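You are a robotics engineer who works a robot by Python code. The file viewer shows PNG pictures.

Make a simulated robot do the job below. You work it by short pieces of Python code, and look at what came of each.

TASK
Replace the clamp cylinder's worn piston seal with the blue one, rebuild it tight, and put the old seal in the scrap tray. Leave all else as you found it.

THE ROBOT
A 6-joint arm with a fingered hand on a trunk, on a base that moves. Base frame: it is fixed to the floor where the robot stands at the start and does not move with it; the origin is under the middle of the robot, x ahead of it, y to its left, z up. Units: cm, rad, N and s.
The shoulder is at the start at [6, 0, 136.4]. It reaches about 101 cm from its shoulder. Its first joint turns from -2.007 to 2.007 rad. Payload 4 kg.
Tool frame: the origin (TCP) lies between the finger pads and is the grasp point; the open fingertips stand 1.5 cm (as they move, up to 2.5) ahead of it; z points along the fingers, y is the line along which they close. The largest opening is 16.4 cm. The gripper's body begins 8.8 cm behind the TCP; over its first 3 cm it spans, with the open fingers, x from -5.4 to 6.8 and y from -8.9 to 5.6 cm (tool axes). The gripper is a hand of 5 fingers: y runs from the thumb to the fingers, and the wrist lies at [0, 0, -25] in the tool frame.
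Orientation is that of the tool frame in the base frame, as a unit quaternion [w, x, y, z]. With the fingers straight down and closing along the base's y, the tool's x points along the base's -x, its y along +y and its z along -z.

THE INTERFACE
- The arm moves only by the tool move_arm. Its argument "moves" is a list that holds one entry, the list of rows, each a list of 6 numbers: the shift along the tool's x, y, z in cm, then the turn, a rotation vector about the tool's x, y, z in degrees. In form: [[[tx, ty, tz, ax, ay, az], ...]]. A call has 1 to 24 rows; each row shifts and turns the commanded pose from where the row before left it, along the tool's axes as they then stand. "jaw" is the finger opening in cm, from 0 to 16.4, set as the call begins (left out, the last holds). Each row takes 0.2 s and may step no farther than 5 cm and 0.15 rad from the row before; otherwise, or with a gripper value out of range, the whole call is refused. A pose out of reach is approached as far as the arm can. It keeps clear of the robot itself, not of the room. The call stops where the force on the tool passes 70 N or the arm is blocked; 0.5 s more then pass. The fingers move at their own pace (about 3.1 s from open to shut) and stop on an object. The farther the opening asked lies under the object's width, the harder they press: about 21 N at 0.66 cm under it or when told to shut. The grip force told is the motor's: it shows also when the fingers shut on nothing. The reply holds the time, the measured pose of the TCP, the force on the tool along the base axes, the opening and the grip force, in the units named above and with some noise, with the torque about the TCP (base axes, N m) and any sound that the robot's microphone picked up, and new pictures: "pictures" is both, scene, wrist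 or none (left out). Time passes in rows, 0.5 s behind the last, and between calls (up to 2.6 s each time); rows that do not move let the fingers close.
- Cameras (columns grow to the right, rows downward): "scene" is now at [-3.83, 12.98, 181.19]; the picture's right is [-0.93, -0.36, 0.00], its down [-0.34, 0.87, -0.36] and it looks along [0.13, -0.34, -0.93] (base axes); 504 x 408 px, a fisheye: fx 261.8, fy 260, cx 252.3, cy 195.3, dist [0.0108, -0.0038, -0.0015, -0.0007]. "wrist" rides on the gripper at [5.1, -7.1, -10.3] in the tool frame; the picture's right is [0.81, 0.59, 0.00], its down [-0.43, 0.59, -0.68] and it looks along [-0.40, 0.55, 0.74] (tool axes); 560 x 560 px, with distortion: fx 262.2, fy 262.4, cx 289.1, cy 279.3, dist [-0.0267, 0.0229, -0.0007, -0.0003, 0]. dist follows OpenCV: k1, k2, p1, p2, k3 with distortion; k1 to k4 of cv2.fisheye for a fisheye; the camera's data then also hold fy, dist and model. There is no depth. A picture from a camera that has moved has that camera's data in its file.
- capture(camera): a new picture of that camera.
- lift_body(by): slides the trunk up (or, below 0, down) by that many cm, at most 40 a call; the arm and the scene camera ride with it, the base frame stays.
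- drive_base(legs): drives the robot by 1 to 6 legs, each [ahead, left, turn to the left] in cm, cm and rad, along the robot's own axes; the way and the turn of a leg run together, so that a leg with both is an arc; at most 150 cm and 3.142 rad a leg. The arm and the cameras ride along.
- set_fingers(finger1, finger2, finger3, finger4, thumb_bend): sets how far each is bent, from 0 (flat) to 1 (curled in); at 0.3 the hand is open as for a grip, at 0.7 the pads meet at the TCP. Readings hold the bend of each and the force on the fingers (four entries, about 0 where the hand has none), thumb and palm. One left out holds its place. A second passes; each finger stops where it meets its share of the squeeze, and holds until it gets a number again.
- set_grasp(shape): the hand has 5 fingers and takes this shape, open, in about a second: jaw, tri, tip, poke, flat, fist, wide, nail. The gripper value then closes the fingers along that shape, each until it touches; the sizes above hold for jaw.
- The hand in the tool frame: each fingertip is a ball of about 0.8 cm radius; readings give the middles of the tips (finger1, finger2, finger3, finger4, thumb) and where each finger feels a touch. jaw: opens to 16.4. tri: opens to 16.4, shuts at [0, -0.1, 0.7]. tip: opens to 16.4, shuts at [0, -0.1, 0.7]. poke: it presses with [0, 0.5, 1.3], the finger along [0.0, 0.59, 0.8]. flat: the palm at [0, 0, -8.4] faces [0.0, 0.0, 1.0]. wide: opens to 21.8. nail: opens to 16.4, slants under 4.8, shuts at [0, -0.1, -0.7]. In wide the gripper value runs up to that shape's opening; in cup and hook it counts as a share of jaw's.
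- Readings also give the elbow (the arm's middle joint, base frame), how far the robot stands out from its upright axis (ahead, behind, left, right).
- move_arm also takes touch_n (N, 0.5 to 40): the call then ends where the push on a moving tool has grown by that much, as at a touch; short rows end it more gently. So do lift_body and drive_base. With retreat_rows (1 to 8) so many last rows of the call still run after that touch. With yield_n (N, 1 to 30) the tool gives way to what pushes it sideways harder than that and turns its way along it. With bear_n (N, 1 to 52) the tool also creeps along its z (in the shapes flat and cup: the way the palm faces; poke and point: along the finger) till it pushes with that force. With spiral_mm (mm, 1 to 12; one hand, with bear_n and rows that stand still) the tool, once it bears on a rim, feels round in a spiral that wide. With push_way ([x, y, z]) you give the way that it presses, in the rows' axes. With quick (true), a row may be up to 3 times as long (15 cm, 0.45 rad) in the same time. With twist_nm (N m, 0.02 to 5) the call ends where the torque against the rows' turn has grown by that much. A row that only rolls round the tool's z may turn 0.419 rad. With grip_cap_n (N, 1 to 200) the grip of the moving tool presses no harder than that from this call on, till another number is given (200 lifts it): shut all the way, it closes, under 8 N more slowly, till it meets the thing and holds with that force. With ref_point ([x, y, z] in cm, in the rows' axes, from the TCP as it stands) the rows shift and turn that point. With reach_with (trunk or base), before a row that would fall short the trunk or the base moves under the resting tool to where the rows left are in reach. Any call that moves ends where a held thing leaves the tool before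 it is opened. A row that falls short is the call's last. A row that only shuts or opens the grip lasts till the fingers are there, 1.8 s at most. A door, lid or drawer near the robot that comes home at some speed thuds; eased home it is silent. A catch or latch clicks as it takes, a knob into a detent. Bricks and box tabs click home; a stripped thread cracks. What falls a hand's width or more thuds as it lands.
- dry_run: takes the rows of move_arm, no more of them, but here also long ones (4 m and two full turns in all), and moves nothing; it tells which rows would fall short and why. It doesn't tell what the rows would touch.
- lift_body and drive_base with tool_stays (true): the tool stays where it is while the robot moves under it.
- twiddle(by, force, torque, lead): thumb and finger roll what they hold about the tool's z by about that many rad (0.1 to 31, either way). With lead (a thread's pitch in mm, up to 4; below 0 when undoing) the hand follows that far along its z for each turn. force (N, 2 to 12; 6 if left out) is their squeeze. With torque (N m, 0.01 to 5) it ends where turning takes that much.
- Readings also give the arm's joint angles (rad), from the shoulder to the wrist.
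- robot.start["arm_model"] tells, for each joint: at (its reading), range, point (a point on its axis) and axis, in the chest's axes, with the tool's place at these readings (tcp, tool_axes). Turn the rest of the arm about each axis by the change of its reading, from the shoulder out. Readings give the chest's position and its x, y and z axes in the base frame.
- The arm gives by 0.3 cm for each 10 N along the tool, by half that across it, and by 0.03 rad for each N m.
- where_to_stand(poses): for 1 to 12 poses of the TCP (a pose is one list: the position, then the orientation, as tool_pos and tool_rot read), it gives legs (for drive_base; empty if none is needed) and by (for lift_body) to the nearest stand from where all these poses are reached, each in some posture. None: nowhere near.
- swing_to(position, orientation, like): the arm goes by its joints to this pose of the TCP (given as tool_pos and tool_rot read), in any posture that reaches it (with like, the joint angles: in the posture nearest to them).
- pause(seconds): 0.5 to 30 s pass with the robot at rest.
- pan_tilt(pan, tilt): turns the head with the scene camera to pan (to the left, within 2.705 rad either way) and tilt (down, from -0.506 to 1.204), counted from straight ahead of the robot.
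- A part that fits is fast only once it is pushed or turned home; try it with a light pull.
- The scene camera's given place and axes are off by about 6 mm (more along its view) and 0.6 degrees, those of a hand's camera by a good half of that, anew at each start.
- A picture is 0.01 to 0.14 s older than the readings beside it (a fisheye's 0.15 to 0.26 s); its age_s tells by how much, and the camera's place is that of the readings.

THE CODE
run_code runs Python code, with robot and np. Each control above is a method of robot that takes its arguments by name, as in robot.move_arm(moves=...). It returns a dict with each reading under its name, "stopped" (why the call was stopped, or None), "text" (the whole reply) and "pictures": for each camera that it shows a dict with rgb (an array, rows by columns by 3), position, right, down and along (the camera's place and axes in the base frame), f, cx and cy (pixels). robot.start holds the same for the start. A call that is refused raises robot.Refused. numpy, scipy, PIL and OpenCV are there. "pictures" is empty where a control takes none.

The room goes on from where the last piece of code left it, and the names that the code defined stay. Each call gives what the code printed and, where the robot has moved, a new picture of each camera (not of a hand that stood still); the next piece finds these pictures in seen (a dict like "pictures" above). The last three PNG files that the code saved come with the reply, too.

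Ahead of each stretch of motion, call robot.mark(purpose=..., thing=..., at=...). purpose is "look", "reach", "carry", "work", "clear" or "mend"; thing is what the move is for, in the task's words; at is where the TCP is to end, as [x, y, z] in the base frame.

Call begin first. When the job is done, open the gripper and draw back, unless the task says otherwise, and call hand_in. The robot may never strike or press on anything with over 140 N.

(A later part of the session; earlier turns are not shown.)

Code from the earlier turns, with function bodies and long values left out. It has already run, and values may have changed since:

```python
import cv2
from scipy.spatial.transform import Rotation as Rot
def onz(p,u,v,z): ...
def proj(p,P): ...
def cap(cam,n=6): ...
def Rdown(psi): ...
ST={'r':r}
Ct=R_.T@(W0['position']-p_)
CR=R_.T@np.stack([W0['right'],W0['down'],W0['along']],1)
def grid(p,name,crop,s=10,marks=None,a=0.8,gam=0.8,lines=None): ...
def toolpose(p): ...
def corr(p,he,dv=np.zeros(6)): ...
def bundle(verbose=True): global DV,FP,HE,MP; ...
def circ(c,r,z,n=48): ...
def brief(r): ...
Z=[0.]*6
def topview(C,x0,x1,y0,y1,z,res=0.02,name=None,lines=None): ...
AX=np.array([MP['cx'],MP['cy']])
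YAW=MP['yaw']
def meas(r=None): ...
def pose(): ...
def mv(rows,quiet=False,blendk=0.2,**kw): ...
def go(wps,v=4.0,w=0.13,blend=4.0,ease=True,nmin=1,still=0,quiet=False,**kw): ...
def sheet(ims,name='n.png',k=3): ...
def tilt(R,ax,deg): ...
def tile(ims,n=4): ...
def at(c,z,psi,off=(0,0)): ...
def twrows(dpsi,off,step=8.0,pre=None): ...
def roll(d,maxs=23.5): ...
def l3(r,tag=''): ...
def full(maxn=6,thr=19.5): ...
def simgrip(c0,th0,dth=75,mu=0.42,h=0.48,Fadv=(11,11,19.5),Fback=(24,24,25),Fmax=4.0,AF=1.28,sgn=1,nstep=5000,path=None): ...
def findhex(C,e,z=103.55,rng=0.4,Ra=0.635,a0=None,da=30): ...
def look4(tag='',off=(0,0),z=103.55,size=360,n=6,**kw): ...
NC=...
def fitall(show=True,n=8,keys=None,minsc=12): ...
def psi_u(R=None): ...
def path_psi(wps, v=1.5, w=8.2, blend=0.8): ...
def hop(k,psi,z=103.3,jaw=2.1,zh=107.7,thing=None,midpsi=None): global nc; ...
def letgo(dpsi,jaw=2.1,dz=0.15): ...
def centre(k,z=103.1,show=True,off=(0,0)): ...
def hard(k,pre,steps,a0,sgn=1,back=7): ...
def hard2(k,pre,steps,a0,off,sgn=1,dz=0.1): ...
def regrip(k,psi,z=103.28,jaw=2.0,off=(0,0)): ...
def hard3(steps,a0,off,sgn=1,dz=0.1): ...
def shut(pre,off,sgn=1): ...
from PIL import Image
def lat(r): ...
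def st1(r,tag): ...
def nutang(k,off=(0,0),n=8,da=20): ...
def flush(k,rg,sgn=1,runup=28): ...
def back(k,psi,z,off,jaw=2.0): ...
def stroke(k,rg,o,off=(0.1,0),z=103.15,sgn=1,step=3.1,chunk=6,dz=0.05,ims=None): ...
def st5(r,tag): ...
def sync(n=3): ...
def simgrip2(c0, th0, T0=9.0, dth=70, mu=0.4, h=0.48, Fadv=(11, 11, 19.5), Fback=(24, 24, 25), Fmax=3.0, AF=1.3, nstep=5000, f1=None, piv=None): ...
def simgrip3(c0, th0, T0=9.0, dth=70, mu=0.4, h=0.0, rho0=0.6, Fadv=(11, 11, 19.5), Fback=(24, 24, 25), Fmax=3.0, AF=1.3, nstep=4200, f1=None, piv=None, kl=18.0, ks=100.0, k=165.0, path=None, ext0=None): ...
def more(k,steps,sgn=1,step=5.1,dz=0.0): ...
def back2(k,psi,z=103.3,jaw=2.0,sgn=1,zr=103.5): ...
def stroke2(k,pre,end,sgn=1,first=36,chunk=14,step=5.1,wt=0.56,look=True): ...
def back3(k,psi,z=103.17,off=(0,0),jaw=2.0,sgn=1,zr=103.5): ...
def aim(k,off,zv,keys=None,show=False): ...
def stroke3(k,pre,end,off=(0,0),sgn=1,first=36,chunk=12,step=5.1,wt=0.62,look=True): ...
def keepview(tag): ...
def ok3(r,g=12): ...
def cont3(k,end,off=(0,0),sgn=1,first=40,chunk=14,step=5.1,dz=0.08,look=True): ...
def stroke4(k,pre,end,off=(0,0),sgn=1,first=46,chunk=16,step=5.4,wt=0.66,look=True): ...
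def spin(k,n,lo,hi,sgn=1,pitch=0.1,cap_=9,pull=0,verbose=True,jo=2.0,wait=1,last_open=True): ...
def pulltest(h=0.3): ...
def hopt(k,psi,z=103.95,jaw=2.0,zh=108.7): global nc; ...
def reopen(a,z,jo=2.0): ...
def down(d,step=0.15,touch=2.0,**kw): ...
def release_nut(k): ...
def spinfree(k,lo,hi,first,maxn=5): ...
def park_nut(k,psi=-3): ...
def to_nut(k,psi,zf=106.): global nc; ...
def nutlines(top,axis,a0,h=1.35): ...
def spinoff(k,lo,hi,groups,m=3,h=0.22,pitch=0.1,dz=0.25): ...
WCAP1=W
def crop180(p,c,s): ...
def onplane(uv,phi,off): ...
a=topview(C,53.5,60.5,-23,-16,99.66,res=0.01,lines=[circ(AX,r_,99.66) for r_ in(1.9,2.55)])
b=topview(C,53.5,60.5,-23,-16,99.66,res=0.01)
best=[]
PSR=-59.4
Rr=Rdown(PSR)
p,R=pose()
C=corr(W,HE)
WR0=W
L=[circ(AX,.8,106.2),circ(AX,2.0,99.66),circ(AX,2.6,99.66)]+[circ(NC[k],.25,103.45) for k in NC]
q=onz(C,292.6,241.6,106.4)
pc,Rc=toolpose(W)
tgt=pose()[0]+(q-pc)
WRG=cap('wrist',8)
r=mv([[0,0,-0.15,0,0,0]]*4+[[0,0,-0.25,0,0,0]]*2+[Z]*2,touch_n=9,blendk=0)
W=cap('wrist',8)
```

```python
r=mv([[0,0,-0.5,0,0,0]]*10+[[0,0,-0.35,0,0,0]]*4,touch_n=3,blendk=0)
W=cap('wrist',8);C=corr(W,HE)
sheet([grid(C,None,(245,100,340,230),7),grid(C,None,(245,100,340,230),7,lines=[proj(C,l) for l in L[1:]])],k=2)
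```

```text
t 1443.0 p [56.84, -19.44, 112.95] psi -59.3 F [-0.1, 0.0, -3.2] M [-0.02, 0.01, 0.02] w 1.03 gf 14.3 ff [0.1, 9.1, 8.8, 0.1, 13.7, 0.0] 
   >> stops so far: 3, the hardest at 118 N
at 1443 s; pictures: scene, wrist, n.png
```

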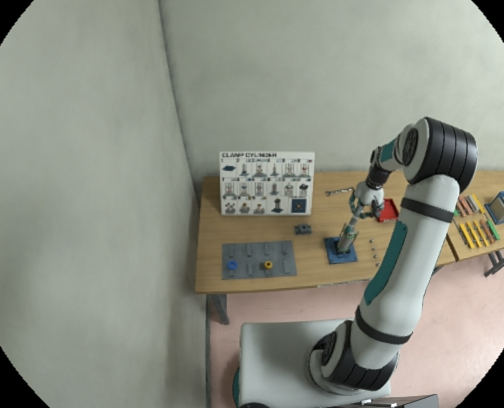

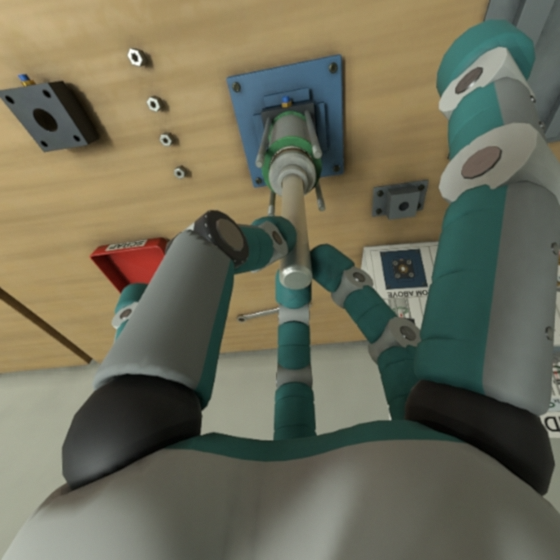

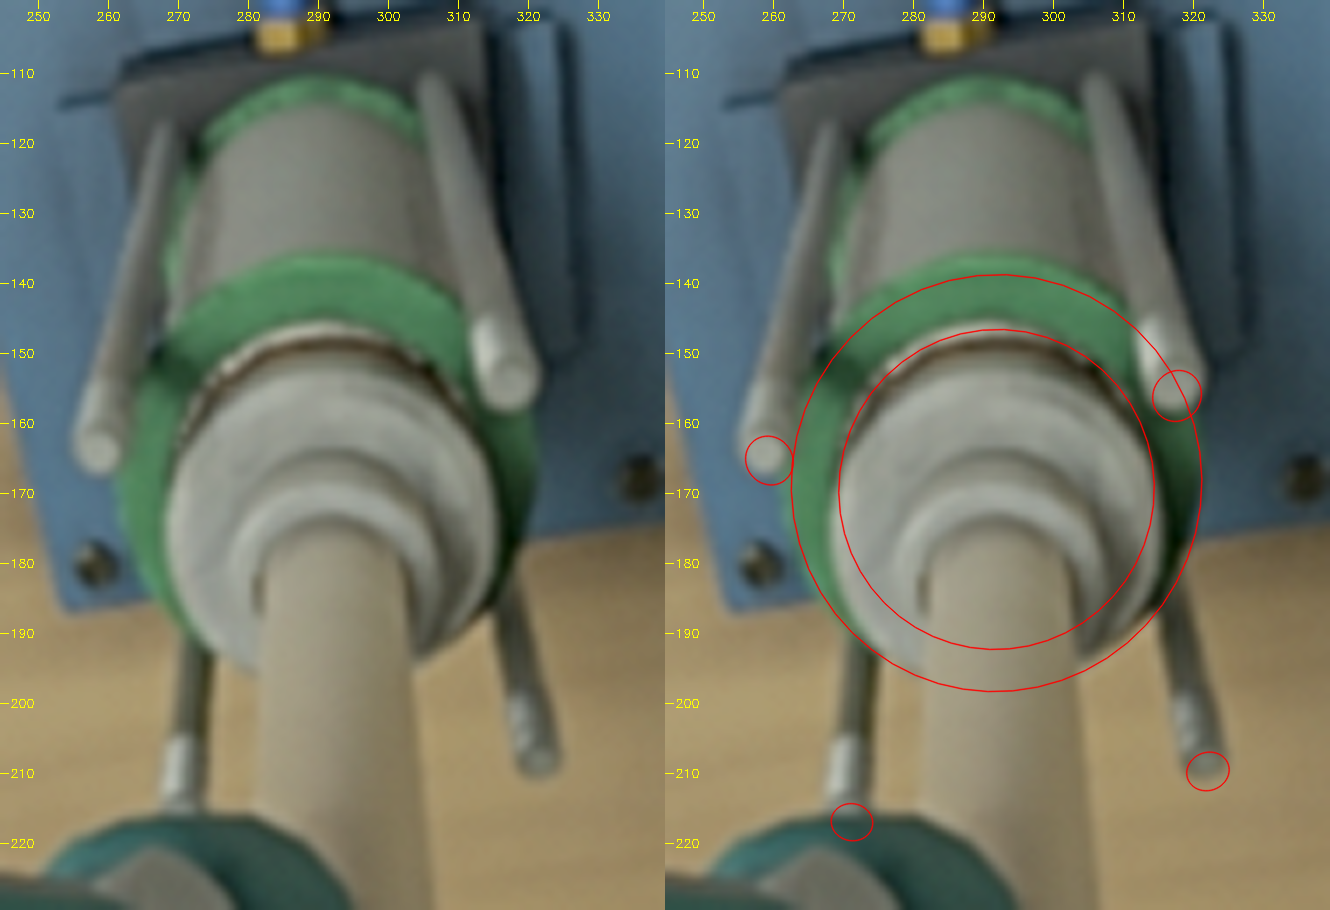

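```python
WR1=W
r=mv([[0,0,-0.4,0,0,0]]*8,touch_n=2.5,blendk=0);WR2=cap('wrist',8);S2=cap('scene',6)
if not r['stopped']:
    r=mv([[0,0,-0.6,0,0,0]]*2+[[0,0,-0.8,0,0,0]]*7,touch_n=3,blendk=0)
W=cap('wrist',8);WR3=W;S3=cap('scene',8)
sheet([grid(corr(w,HE),None,(245,85,340,215),7) for w in(WR2,WR3)],k=2)
Image.fromarray(np.hstack([grid(s,None,(330,180,385,265),12) for s in(S2,S3)])).save('a.png')
```

```text
t 1445.1 p [56.87, -19.38, 116.02] psi -59.3 F [-0.4, 0.1, -3.5] M [-0.01, 0.02, -0.03] w 1.03 gf 14.9 ff [0.1, 9.0, 8.6, 0.0, 13.7, 0.1] 
   >> stops so far: 3, the hardest at 118 N
t 1448.3 p [56.85, -19.48, 122.77] psi -59.3 F [0.8, 0.6, -3.6] M [-0.01, 0.02, -0.01] w 1.04 gf 15.1 ff [0.0, 9.5, 9.4, 0.0, 13.3, 0.0] 
   >> stops so far: 3, the hardest at 118 N
at 1448 s; pictures: scene, wrist, n.png, a.png
```

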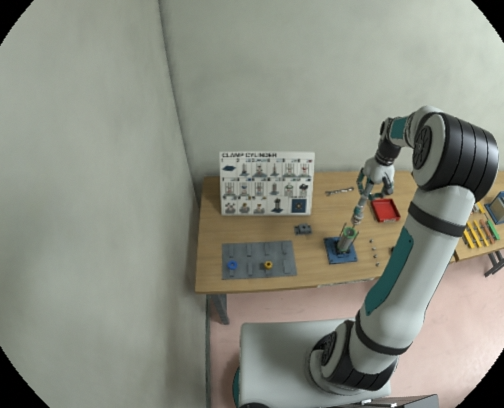

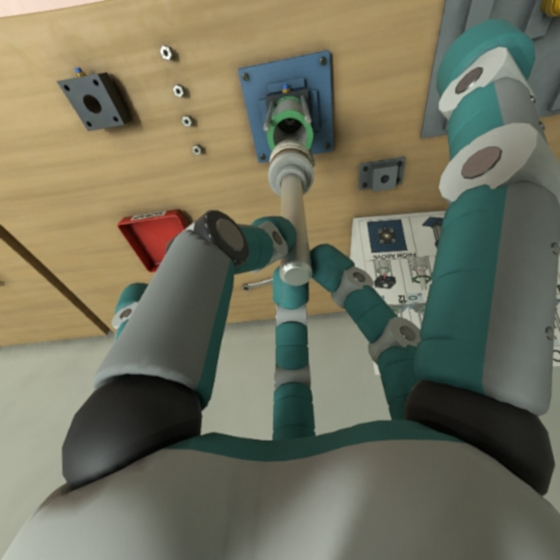

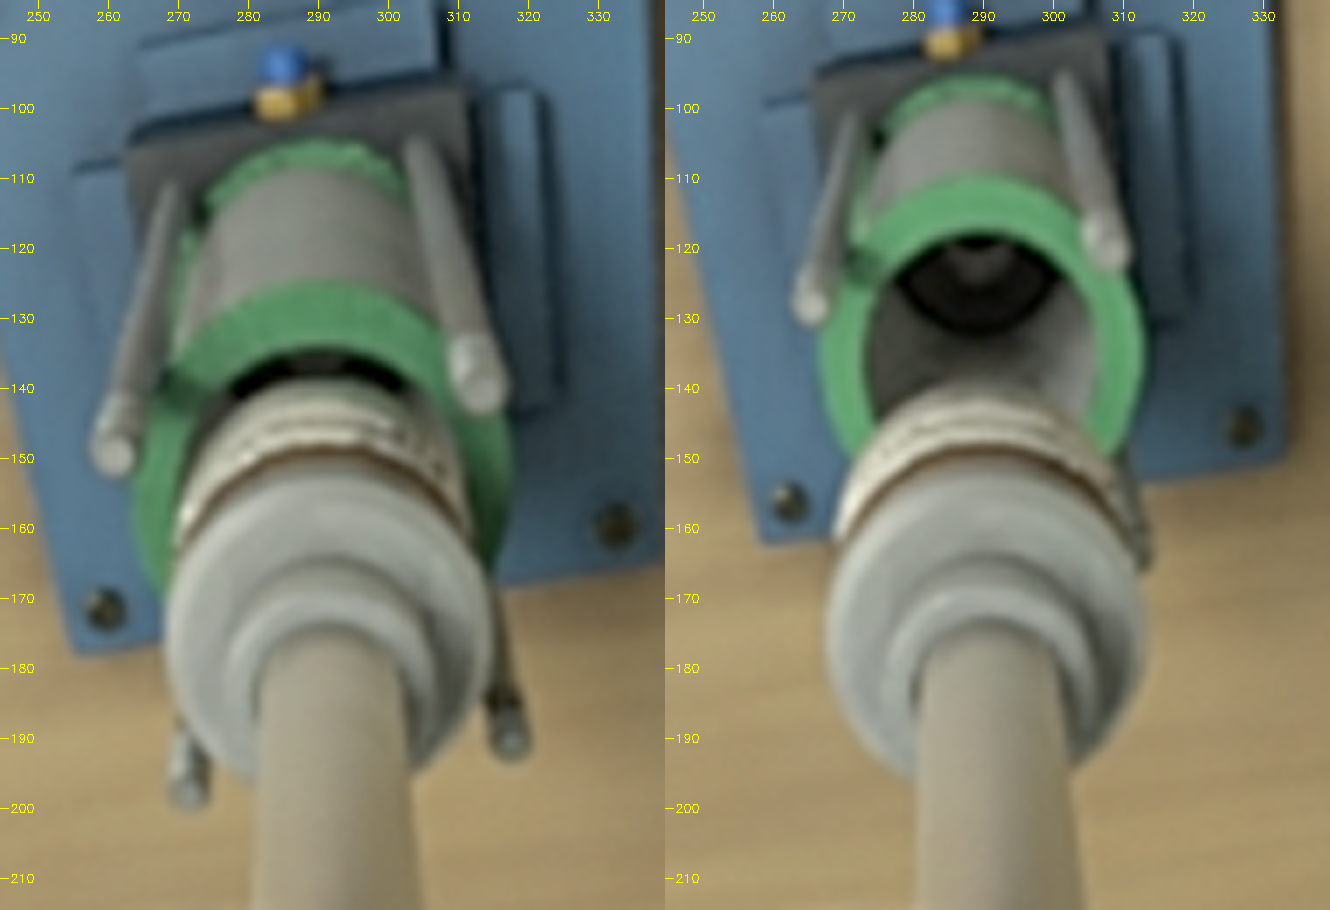

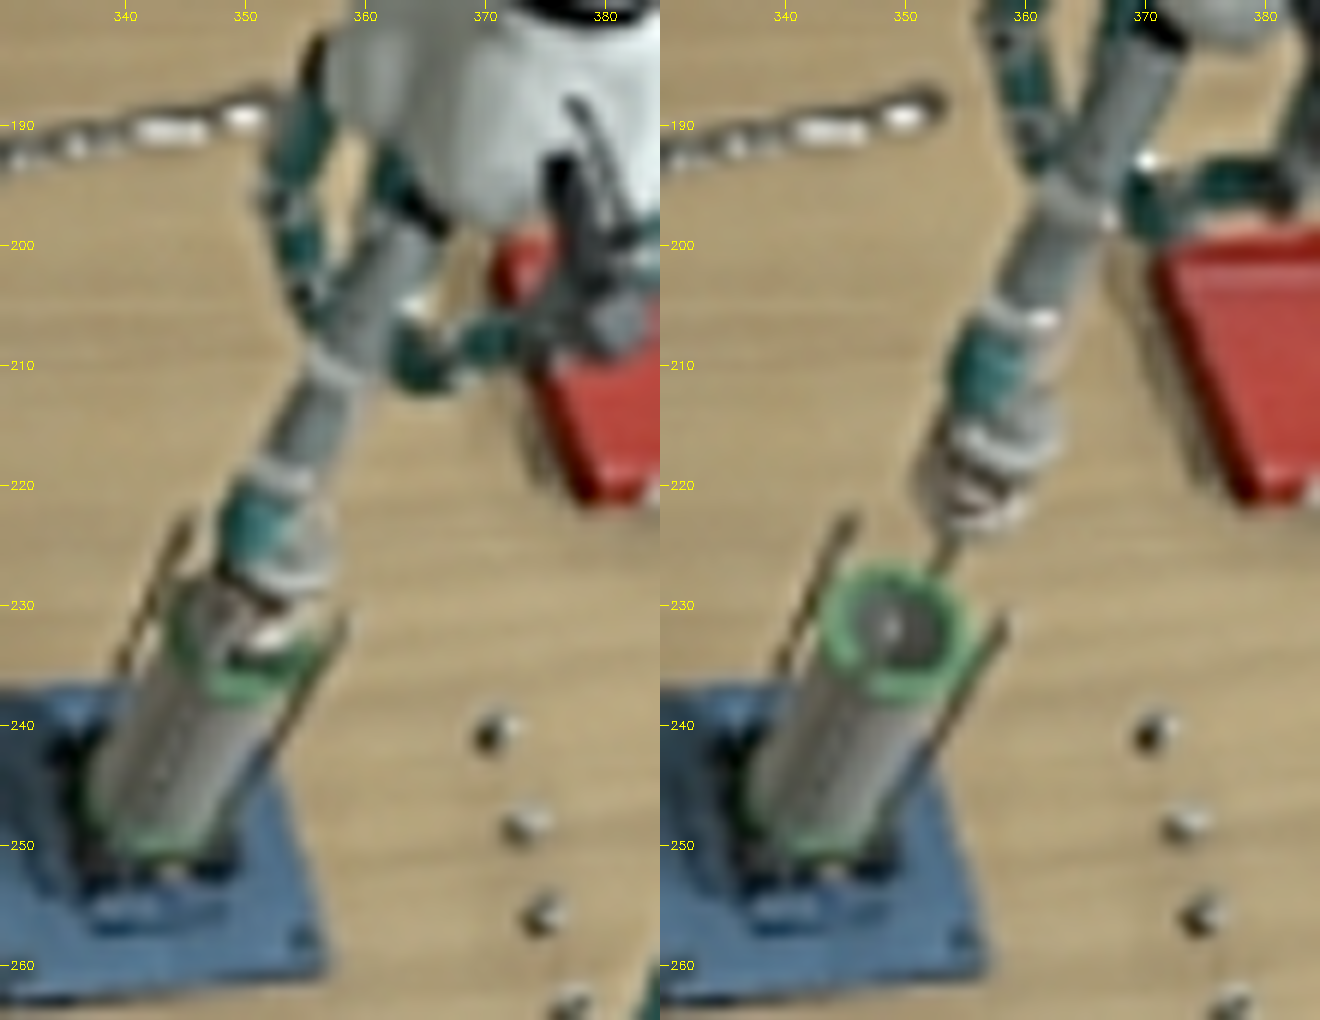

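```python
HP=np.array([68.02,-3.72,87.6])
robot.mark(purpose='carry',thing='piston rod',at=[68.0,-3.7,103.4])
p,R=pose()
r=go([((p[0]+0.5,p[1]+4.5,123.6),Rr),((HP[0],HP[1],122),Rr),((HP[0],HP[1],115),Rr)],v=2.2,blend=4,still=2)
W=cap('wrist',12);C=corr(W,HE);WH1=W;S=cap('scene',10);SH1=S
sheet([grid(C,None,(250,90,335,205),8),grid(C,None,(250,90,335,205),8,lines=[proj(C,circ(HP,0.675,87.6))])],k=2)
grid(S,'a.png',(285,170,345,245),12)
```

```text
t 1451.5 p [67.88, -3.74, 115.11] psi -59.3 F [-0.09, 0.18, -3.79] M [0.0, -0.01, 0.01] w 1.04 gf 15.2 ff [0.0, 10.7, 9.5, 0.0, 11.8, 0.1] 
   >> stops so far: 3, the hardest at 118 N
at 1452 s; pictures: scene, wrist, n.png, a.png
```

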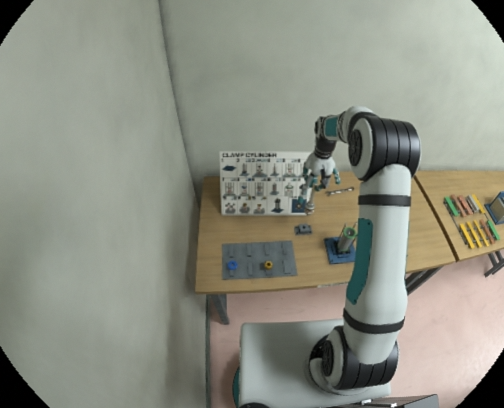

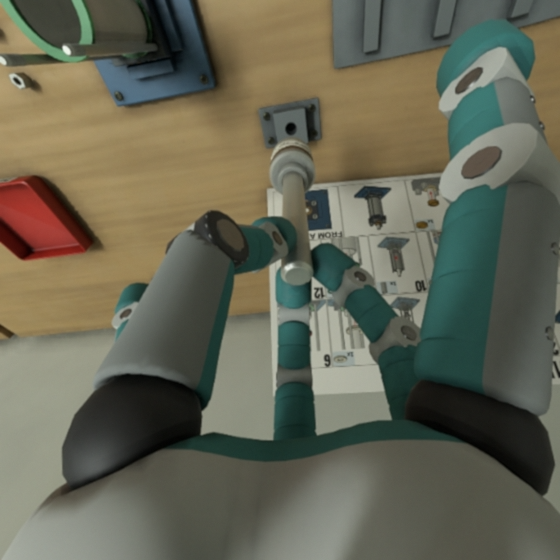

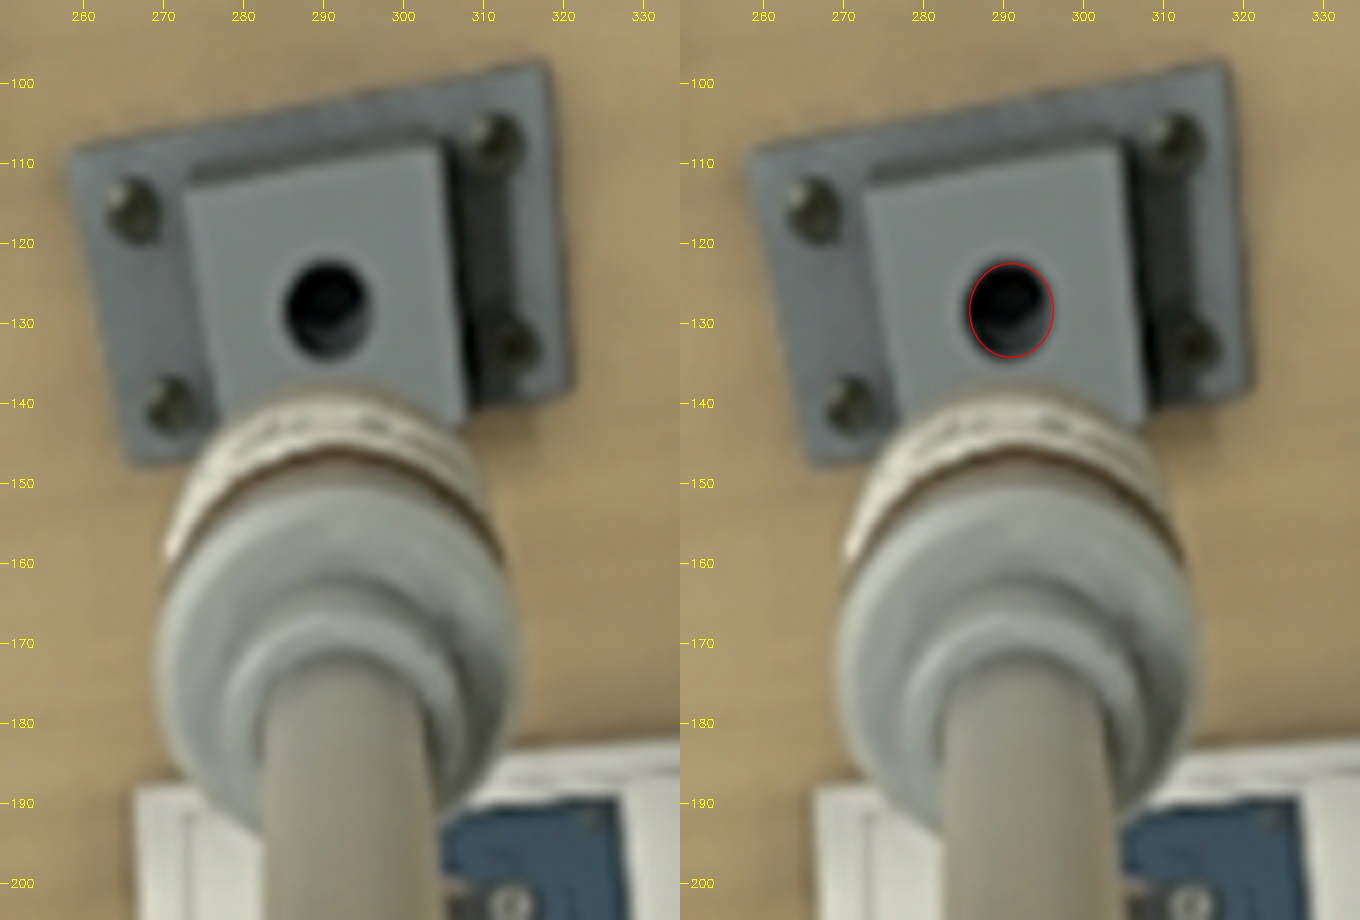

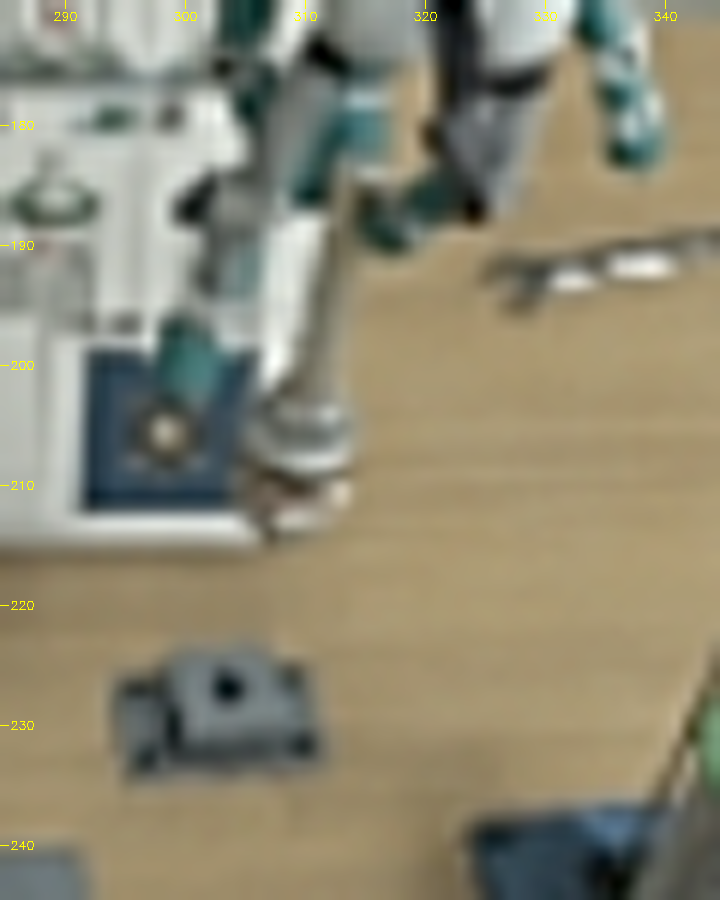

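```python
from scipy import ndimage as ndi, optimize as opt
def gray(W): return cv2.GaussianBlur(W['rgb'].astype(np.float32).mean(2),(0,0),0.6)
def track(Wa,Wb,poly,rng=6,scale=True):
    m=np.zeros((560,560),np.uint8);cv2.fillPoly(m,[np.array(poly,np.int32)],1);v,u=np.nonzero(m);c=np.array([u.mean(),v.mean()])
    A=gray(Wa);B=gray(Wb);A=A-cv2.GaussianBlur(A,(0,0),3);B=B-cv2.GaussianBlur(B,(0,0),3);a=A[v,u];a=(a-a.mean())/a.std()
    def f(x):
        s=1+x[2]/100 if scale else 1;b=ndi.map_coordinates(B,[(v-c[1])*s+c[1]+x[1],(u-c[0])*s+c[0]+x[0]],order=1);return -np.mean(a*(b-b.mean())/b.std())
    g=[(f([i,j,0]),i,j) for i in np.arange(-rng,rng+.1,1) for j in np.arange(-rng,rng+.1,1)];_,i,j=min(g)
    o=opt.minimize(f,[i,j,0.],method='Nelder-Mead',options=dict(initial_simplex=np.array([i,j,0.])+np.vstack([np.zeros(3),np.eye(3)*0.7])));return o.x.round(2),round(-o.fun,2)
PP=[(272,166),(280,153),(292,146),(304,153),(312,166),(312,186),(272,186)];PT=[(281,266),(308,266),(310,282),(296,290),(281,284)]
for nm,w in(('WRG',WRG),('WR2',WR2),('WR3',WR3),('WH1',WH1)): print(nm,track(WR1,w,PP),track(WR1,w,PT))
def toolcam(W):
    T=dict(W);T['position']=np.array(Ct,float);T['right'],T['down'],T['along']=np.array(CR).T;return corr(T,HE)
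T=toolcam(WR1)
Lp=[circ((0.0,0.03),1.95,11.95),circ((0.0,0.03),1.2,10.5),circ((0,0.03),0.6,-1.2),circ((0,0.03),1.95,15.6)]
sheet([grid(toolcam(w),None,(255,130,330,295),6,lines=[proj(T,l) for l in Lp]) for w in(WR1,WR2,WH1)])
```

```text
WRG (array([  9.91,  -4.55, -17.44]), np.float64(0.29)) (array([ 0.02,  0.25, -0.1 ]), np.float64(0.99))
WR2 (array([-0.29,  0.21, -1.03]), np.float64(0.96)) (array([ 0.06, -0.08, -0.04]), np.float64(1.0))
WR3 (array([-1.08, -0.18, -1.45]), np.float64(0.93)) (array([ 0.1 , -3.85, -1.96]), np.float64(0.99))
WH1 (array([ 0.31, -2.38, -0.64]), np.float64(0.89)) (array([ 0.94, -4.25, -4.34]), np.float64(0.97))
at 1452 s; pictures: n.png
```

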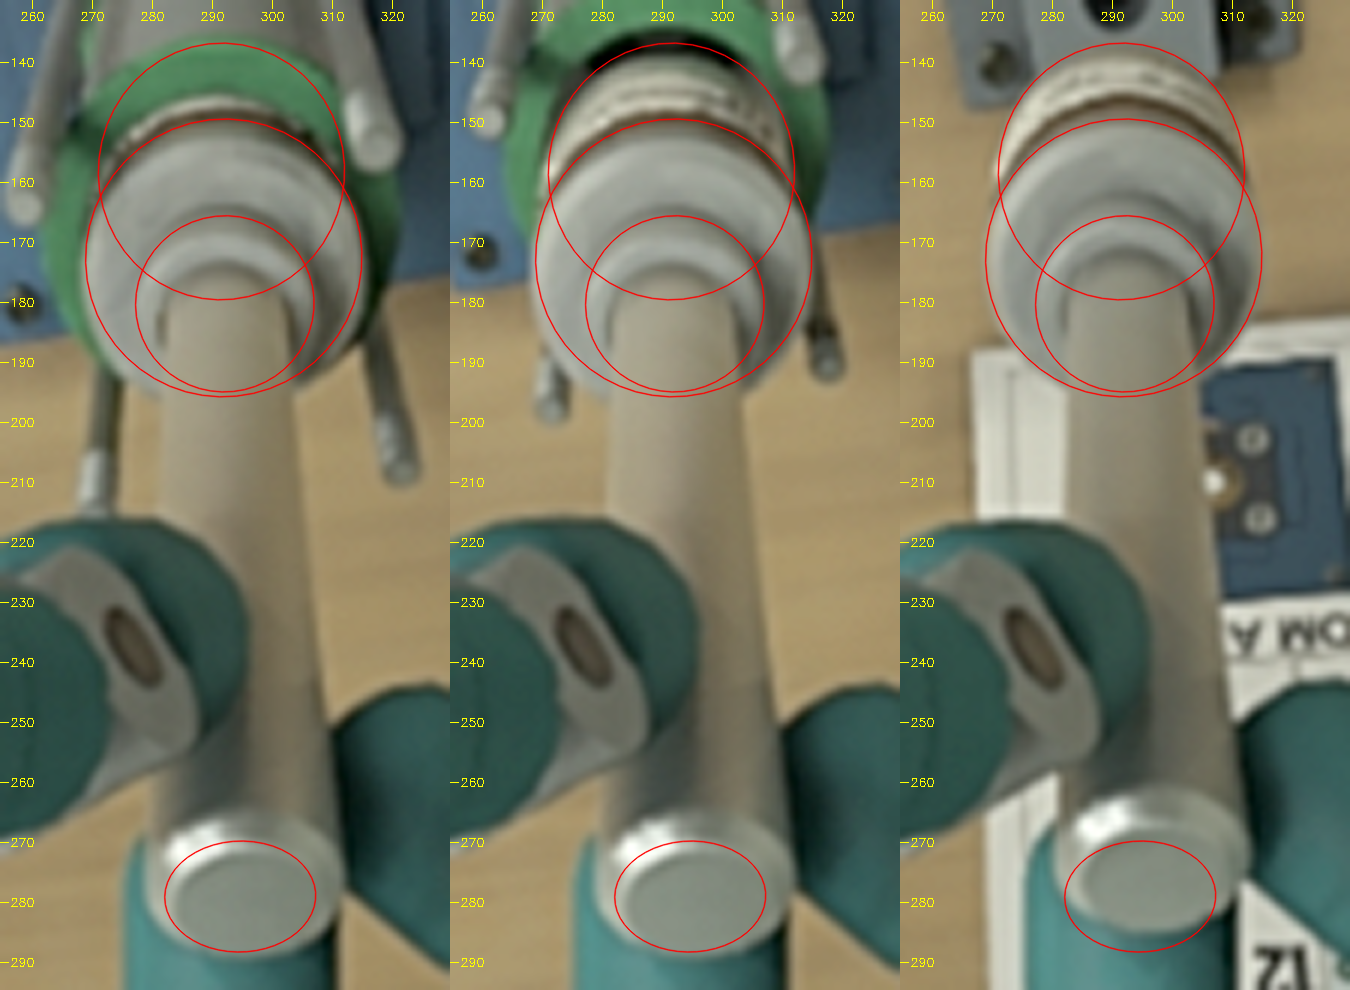

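```python
def edgefit(C,c0,r0,z,ch,angs,fit=('x','y'),sgn=1,w=0.09,rng=0.3):
    img=cv2.GaussianBlur(ch(C['rgb'].astype(np.float32)),(0,0),0.5);a=np.radians(angs)
    def sc(x):
        d=dict(x=c0[0],y=c0[1],r=r0,z=z);d.update(zip(fit,x))
        o=[]
        for s in(-1,1):
            uv=proj(C,np.stack([d['x']+(d['r']+s*w)*np.cos(a),d['y']+(d['r']+s*w)*np.sin(a),np.full(len(a),d['z'])],1));o.append(ndi.map_coordinates(img,[uv[:,1],uv[:,0]],order=3))
        return -np.mean(np.tanh(sgn*(o[1]-o[0])/40))
    x0=np.array([dict(x=c0[0],y=c0[1],r=r0,z=z)[k] for k in fit]);best=None
    for i in np.arange(-rng,rng+.01,rng/2):
        for j in np.arange(-rng,rng+.01,rng/2):
            x=x0.copy();x[0]+=i;x[1]+=j;s=sc(x)
            if best is None or s<best[0]: best=(s,x)
    o=opt.minimize(sc,best[1],method='Nelder-Mead',options=dict(initial_simplex=best[1]+np.vstack([np.zeros(len(x0)),np.eye(len(x0))*0.06]),xatol=0.003,fatol=1e-4));return o.x.round(3),round(-o.fun,2)
green=lambda I:(I[...,1]-0.5*(I[...,0]+I[...,2]))*2;lum=lambda I:I.mean(2)
for nm,w,an in(('WR0',WR0,np.r_[60:260:3]),('WR1',WR1,np.r_[100:265:3]),('WR2',WR2,np.r_[100:265:3]),('WR3',WR3,np.r_[60:300:3])):
    C=corr(w,HE);pc,Rc=toolpose(w);x,s=edgefit(C,AX,2.0,99.66,green,an,fit=('x','y','r') if nm in('WR0','WR3') else('x','y'));x2,s2=edgefit(C,AX,2.66,99.55,green,an,sgn=-1,fit=('x','y'))
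    print(nm,pc.round(2),x,s,x2,s2,'rel',(x[:2]-pc[:2]).round(2),(x2[:2]-pc[:2]).round(2),'tilt',np.degrees(Rc[:2,2]).round(2))
C=corr(WH1,HE);pc,Rc=toolpose(WH1);x,s=edgefit(C,HP,0.7,87.6,lum,np.r_[0:360:6],fit=('x','y','r'));print(pc.round(2),x,s,'rel',(x[:2]-pc[:2]).round(2),np.degrees(Rc[:2,2]).round(2),pose()[0])
for nm,w in(('WR3',WR3),('WR1',WR1),('WR0',WR0)):
    C=corr(w,HE);print(nm,edgefit(C,HP,0.7,87.6,lum,np.r_[0:360:6],fit=('x','y','r')))
```

```text
WR0 [ 57.   -19.45 108.25] [ 56.91 -19.55   1.98] 0.84 [ 56.904 -19.514] 0.69 rel [-0.09 -0.1 ] [-0.09 -0.06] tilt [-0.04  0.1 ]
WR1 [ 56.78 -19.43 112.86] [ 56.85  -19.442] 0.66 [ 56.844 -19.386] 0.62 rel [ 0.07 -0.01] [0.07 0.04] tilt [-0.16  0.1 ]
WR2 [ 56.86 -19.42 115.99] [ 56.816 -19.454] 0.71 [ 56.777 -19.405] 0.63 rel [-0.04 -0.04] [-0.08  0.01] tilt [-0.23  0.14]
WR3 [ 56.81 -19.48 122.77] [ 56.733 -19.564   1.948] 0.79 [ 56.74  -19.558] 0.73 rel [-0.07 -0.09] [-0.07 -0.08] tilt [-0.1  0.1]
[ 68.    -3.81 115.09] [68.027 -3.786  0.707] 0.81 rel [0.03 0.03] [-0.16  0.07] [ 67.992  -3.724 115.022]
WR3 (array([67.886, -3.787,  0.711]), np.float64(0.54))
WR1 (array([67.969, -3.636,  0.706]), np.float64(0.52))
WR0 (array([68.148, -3.684,  0.722]), np.float64(0.53))
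at 1452 s; pictures: none, as the robot has not moved
```

```python
r=go([((68.1,-3.72,107.3),Rr)],v=1.8,still=1)
W=cap('wrist',10);WH2=W;print(track(WR1,W,PP),track(WR1,W,PT),toolpose(W)[0])
r=down(4.6,step=0.2,touch=2.0);brief(r)
W=cap('wrist',10);WH3=W;print(track(WR1,W,PP),track(WR1,W,PT),toolpose(W)[0])
sq_=lambda c,h,z,yaw=YAW:np.array([[c[0]+h*np.sqrt(2)*np.cos(np.radians(yaw+45+90*i)),c[1]+h*np.sqrt(2)*np.sin(np.radians(yaw+45+90*i)),z] for i in range(5)])
sheet([grid(corr(w,HE),None,(245,105,340,215),7,lines=[proj(corr(w,HE),sq_(HP,2.0,87.6))]) for w in(WH2,WH3)],k=2)
```

```text
t 1453.3 p [68.16, -3.69, 107.31] psi -59.3 F [0.0, 0.8, -3.2] M [0.02, 0.0, -0.02] w 1.07 gf 15.2 ff [0.1, 10.7, 10.0, 0.1, 11.8, 0.0] 
   >> stops so far: 3, the hardest at 118 N
(array([ 0.95, -2.78, -0.14]), np.float64(0.94)) (array([ 0.88, -3.84, -4.36]), np.float64(0.98)) [ 68.20235188  -3.72950505 107.19882632]
t 1458.3 p [68.09, -3.67, 103.23] psi -59.3 F [-0.4, -0.4, -2.6] M [-0.02, -0.03, -0.01] w 0.99 gf 15.2 ff [0.0, 11.5, 10.0, 0.1, 11.8, 0.0] STOP stopped in row 23: the force on the tool changed by as much as was asked; the commanded pose now lies on the r
   >> stops so far: 3, the hardest at 118 N
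(array([ 1.04, -1.91, -1.63]), np.float64(0.95)) (array([ 0.89, -3.83, -3.39]), np.float64(0.98)) [ 68.02719139  -3.64377897 103.19246572]
at 1458 s; pictures: scene, wrist, n.png
```

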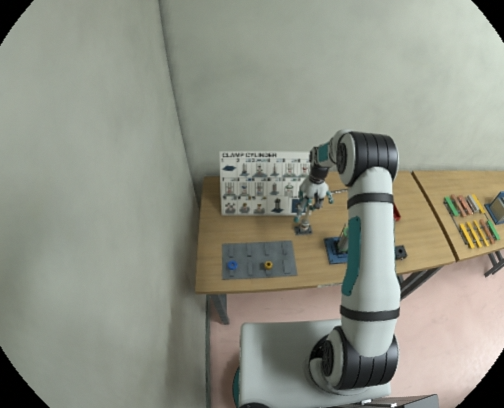

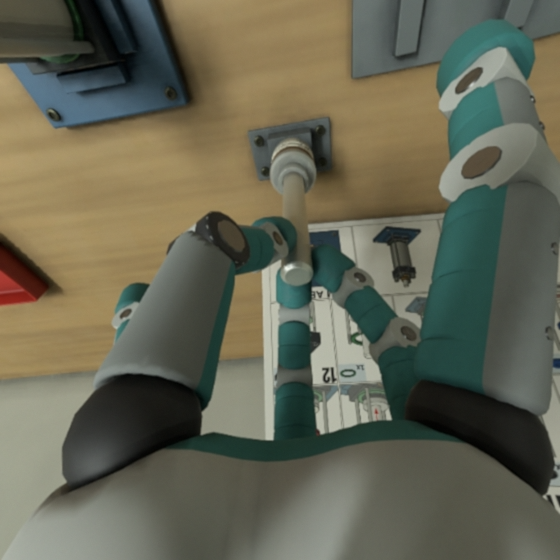

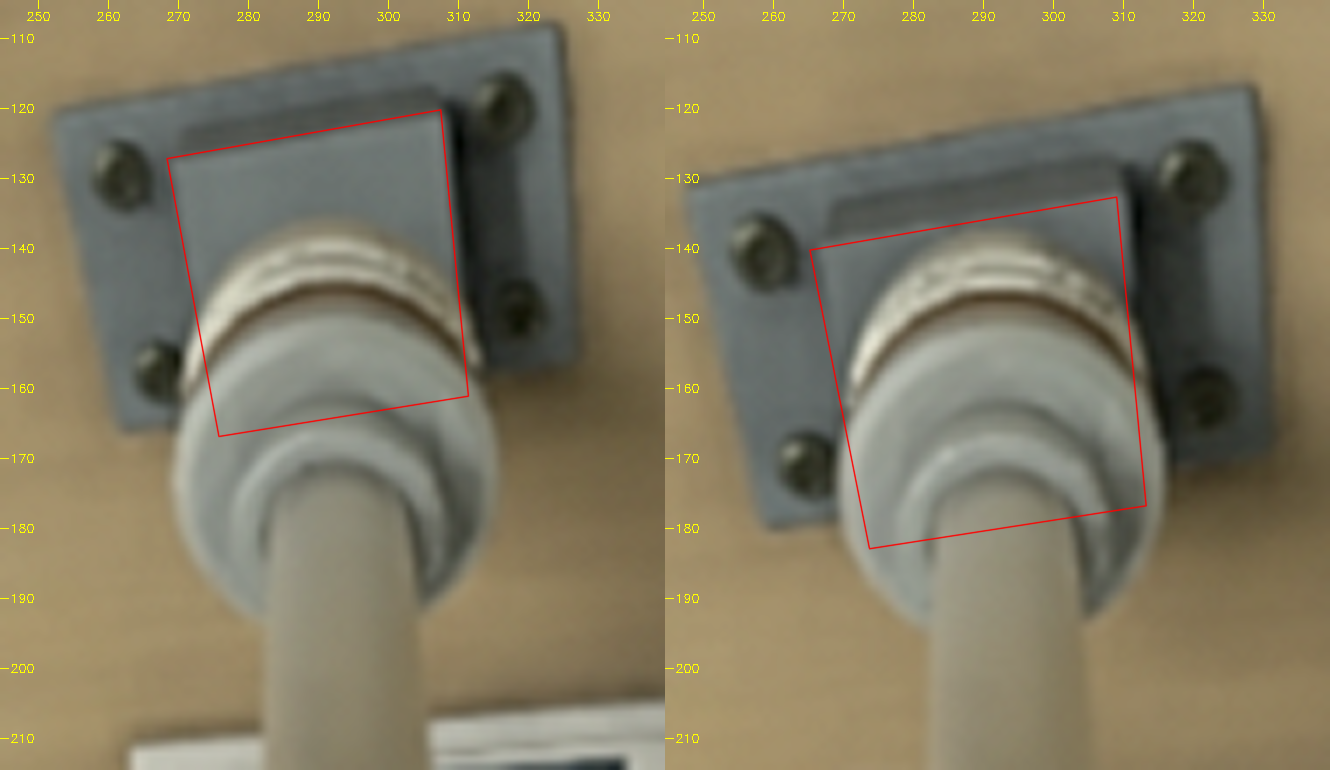

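```python
r=down(0.7,step=0.1,touch=4.0);brief(r)
r=mv([Z]*2)
W=cap('wrist',10);WH4=W;print(track(WR1,W,PP),track(WR1,W,PT),toolpose(W)[0])
S=cap('scene',10)
a=grid(corr(W,HE),None,(245,105,340,215),7,lines=[proj(corr(W,HE),sq_(HP,2.0,87.6))]);b=grid(S,None,(280,190,335,245),14)
Image.fromarray(np.hstack([a,b])).save('a.png')
```

```text
t 1459.5 p [68.1, -3.7, 103.22] psi -59.3 F [0.6, 0.6, -2.3] M [-0.06, 0.0, -0.04] w 0.99 gf 15.3 ff [0.0, 11.7, 10.0, 0.0, 11.9, 0.1] STOP stopped in row 3: the force on the tool changed by as much as was asked; the commanded pose now lies on the ro
   >> stops so far: 3, the hardest at 118 N
t 1460.4 p [68.1, -3.7, 103.23] psi -59.3 F [-0.29, -0.13, -2.15] M [-0.03, 0.03, 0.0] w 0.96 gf 14.6 ff [0.1, 11.3, 9.7, 0.0, 11.5, 0.0] 
   >> stops so far: 3, the hardest at 118 N
(array([ 1.11, -1.75, -1.53]), np.float64(0.95)) (array([ 0.87, -4.11, -2.85]), np.float64(0.98)) [ 68.04159461  -3.67355454 103.19617008]
at 1460 s; pictures: scene, wrist, a.png
```

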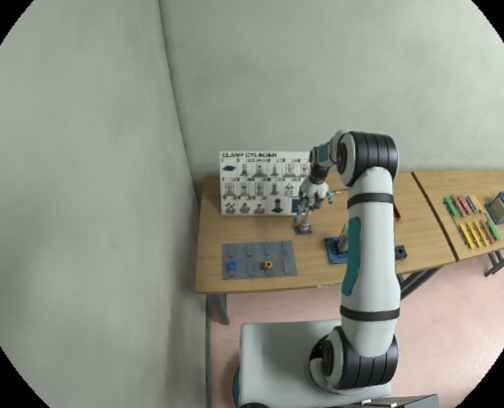

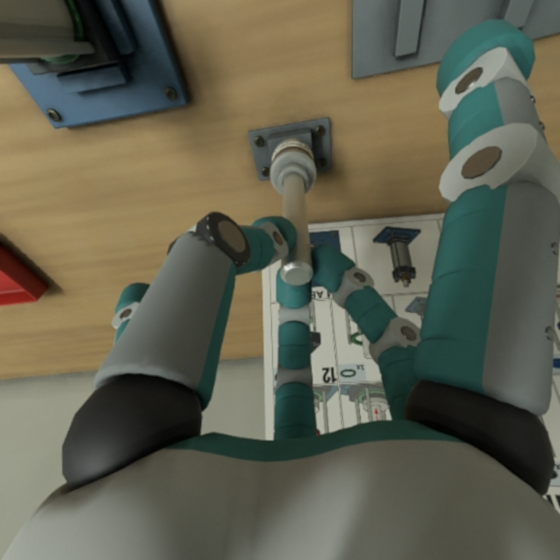

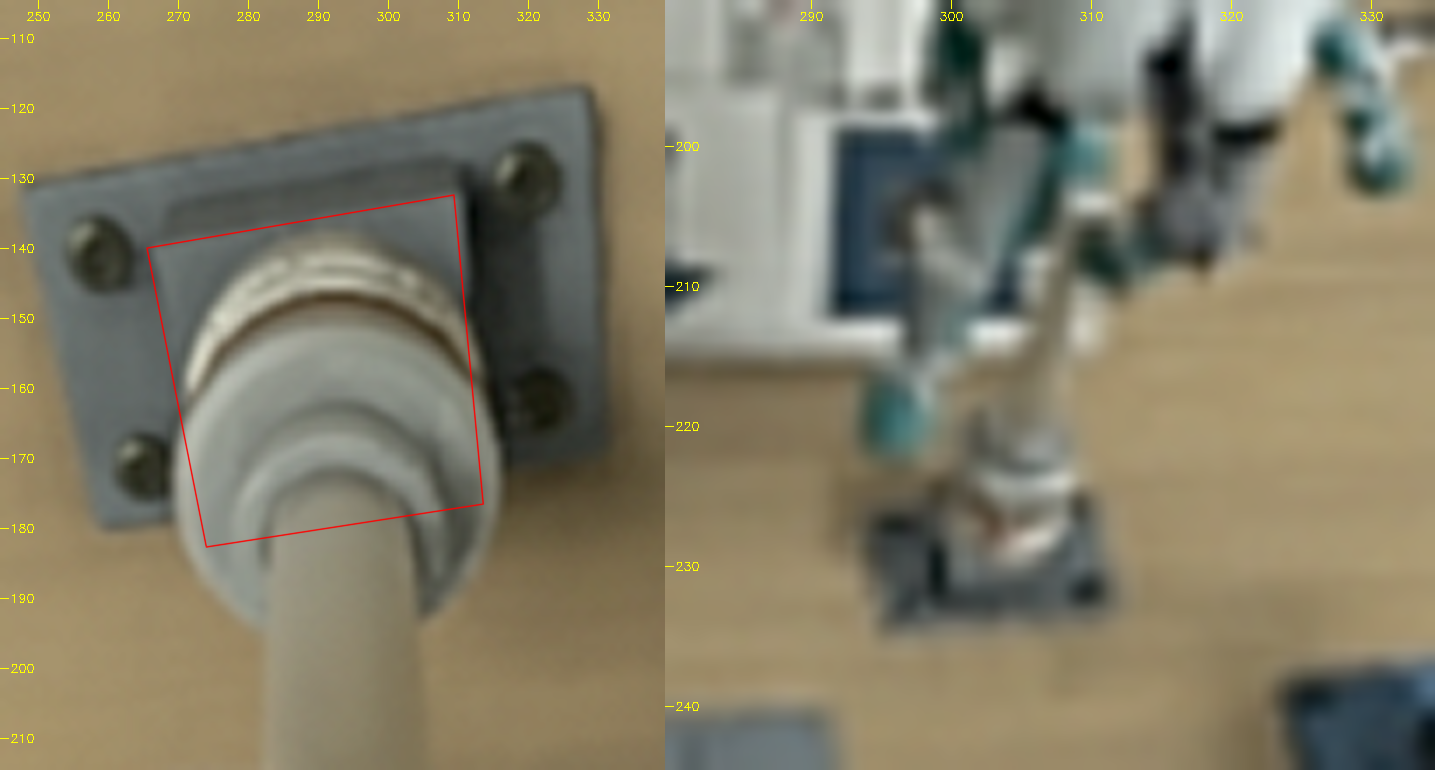

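```python
PROD_H=(pose()[0].copy(),meas()[0].copy(),psi_u())
TH=42.;PST=YAW-90;Rt=tilt(Rdown(PST),'x',-TH)
def pin(G,R,rr=1.95): return (np.array(G,float)-R@np.array([0,-rr*np.sin(np.radians(18)),0.6]),R)
for z in(108,92.5,90.3):
    p,R=pose();q,Rq_=pin((HP[0],HP[1],z),Rt)
    d=R.T@(q-p);a=np.degrees(Rot.from_matrix(R.T@Rq_).as_rotvec());print(z,robot.dry_run(moves=[[[*map(float,d),*map(float,a)]]])['text'][:200])
robot.mark(purpose='clear',thing='piston rod',at=[68.1,-3.7,103.2])
r=mv([[0,0,0.1,0,0,0],Z,Z],jaw=9.0,blendk=0)
W=cap('wrist',8);WH5=W;print(track(WR1,W,PP),track(WR1,W,PT),r['fingertips'])
grid(corr(W,HE),'a.png',(245,105,340,300),5)
```

```text
108 every row is in reach
fingertips at the last pose, as now bent (base frame): [[65.7, 5.0, 106.5], [69.3, -2.8, 109.2], [69.4, -4.4, 109.1], [66.8, -12.7, 106.5], [67.6, -3.8, 107.5]]
92.5 would fall short: row 1 (row 1: joint 4, 6 at its end (1 is at the shoulder); short by 0.6 cm and 0.052 rad; another posture of the arm reaches the last pose; with reach_with the robot looks for a pla
90.3 would fall short: row 1 (row 1: the arm can't take that pose from this posture; short by 5.0 cm and 0.367 rad; another posture of the arm reaches the last pose; with reach_with the robot looks for a p
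t 1462.9 p [68.23, -3.65, 103.12] psi -59.3 F [0.0, 0.4, -0.5] M [0.02, 0.0, 0.02] w 8.94 gf 0.0 ff [0.0, 0.0, 0.1, 0.0, 0.1, 0.1] 
   >> stops so far: 3, the hardest at 118 N
(array([ 0.2 , -1.63, -1.3 ]), np.float64(0.95)) (array([-0.64, -3.88, -5.39]), np.float64(0.94)) [[11.26, -3.67, -1.04], [3.09, 4.33, 0.62], [-3.07, 4.27, 0.76], [-11.31, -3.61, -1.14], [0.0, -5.32, 0.64]]
at 1463 s; pictures: scene, wrist, a.png
```

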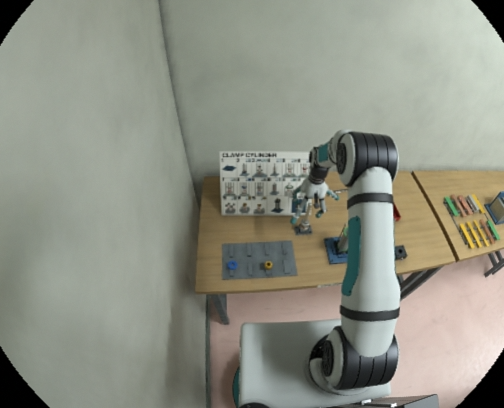

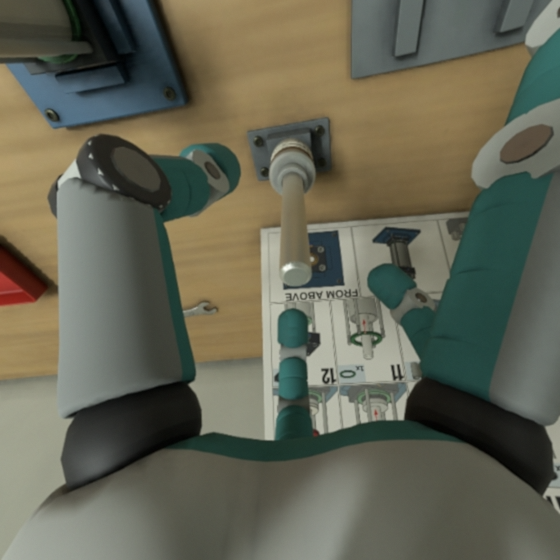

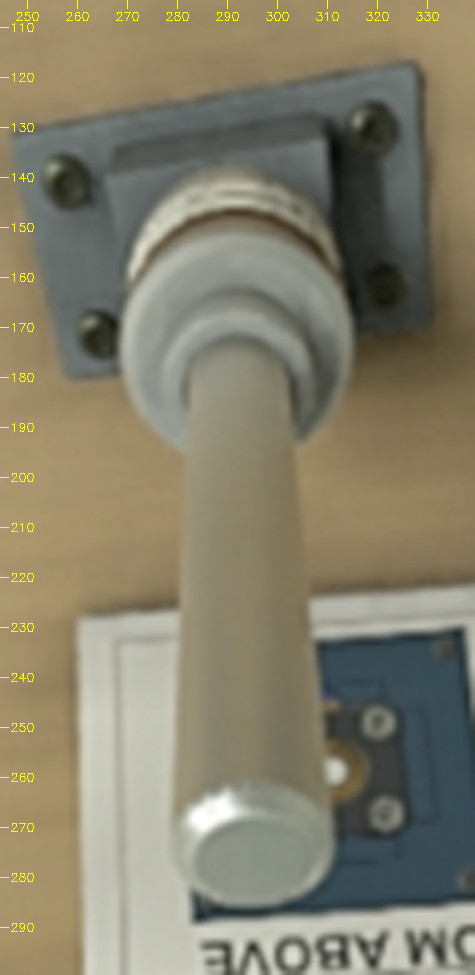

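```python
AM=robot.start['arm_model'];print(AM);print(ST['r']['joint angles'],ST['r']['chest position'])
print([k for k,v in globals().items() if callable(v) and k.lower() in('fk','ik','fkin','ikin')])
```

```text
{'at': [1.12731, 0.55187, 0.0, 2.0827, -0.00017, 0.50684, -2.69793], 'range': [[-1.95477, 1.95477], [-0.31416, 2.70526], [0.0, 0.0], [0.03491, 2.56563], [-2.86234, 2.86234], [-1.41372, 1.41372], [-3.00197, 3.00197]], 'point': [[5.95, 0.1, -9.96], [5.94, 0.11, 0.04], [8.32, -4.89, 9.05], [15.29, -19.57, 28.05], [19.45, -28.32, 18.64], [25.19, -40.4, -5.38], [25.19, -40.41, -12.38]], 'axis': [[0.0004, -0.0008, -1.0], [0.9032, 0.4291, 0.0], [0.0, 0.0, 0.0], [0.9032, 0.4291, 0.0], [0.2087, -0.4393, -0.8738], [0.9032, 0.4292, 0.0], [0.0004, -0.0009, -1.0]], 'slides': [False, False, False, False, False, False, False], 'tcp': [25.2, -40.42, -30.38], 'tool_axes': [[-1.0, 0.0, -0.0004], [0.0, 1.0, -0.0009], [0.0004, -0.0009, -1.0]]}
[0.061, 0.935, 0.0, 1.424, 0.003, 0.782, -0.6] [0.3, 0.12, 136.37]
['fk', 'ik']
at 1463 s; pictures: none, as the robot has not moved
```

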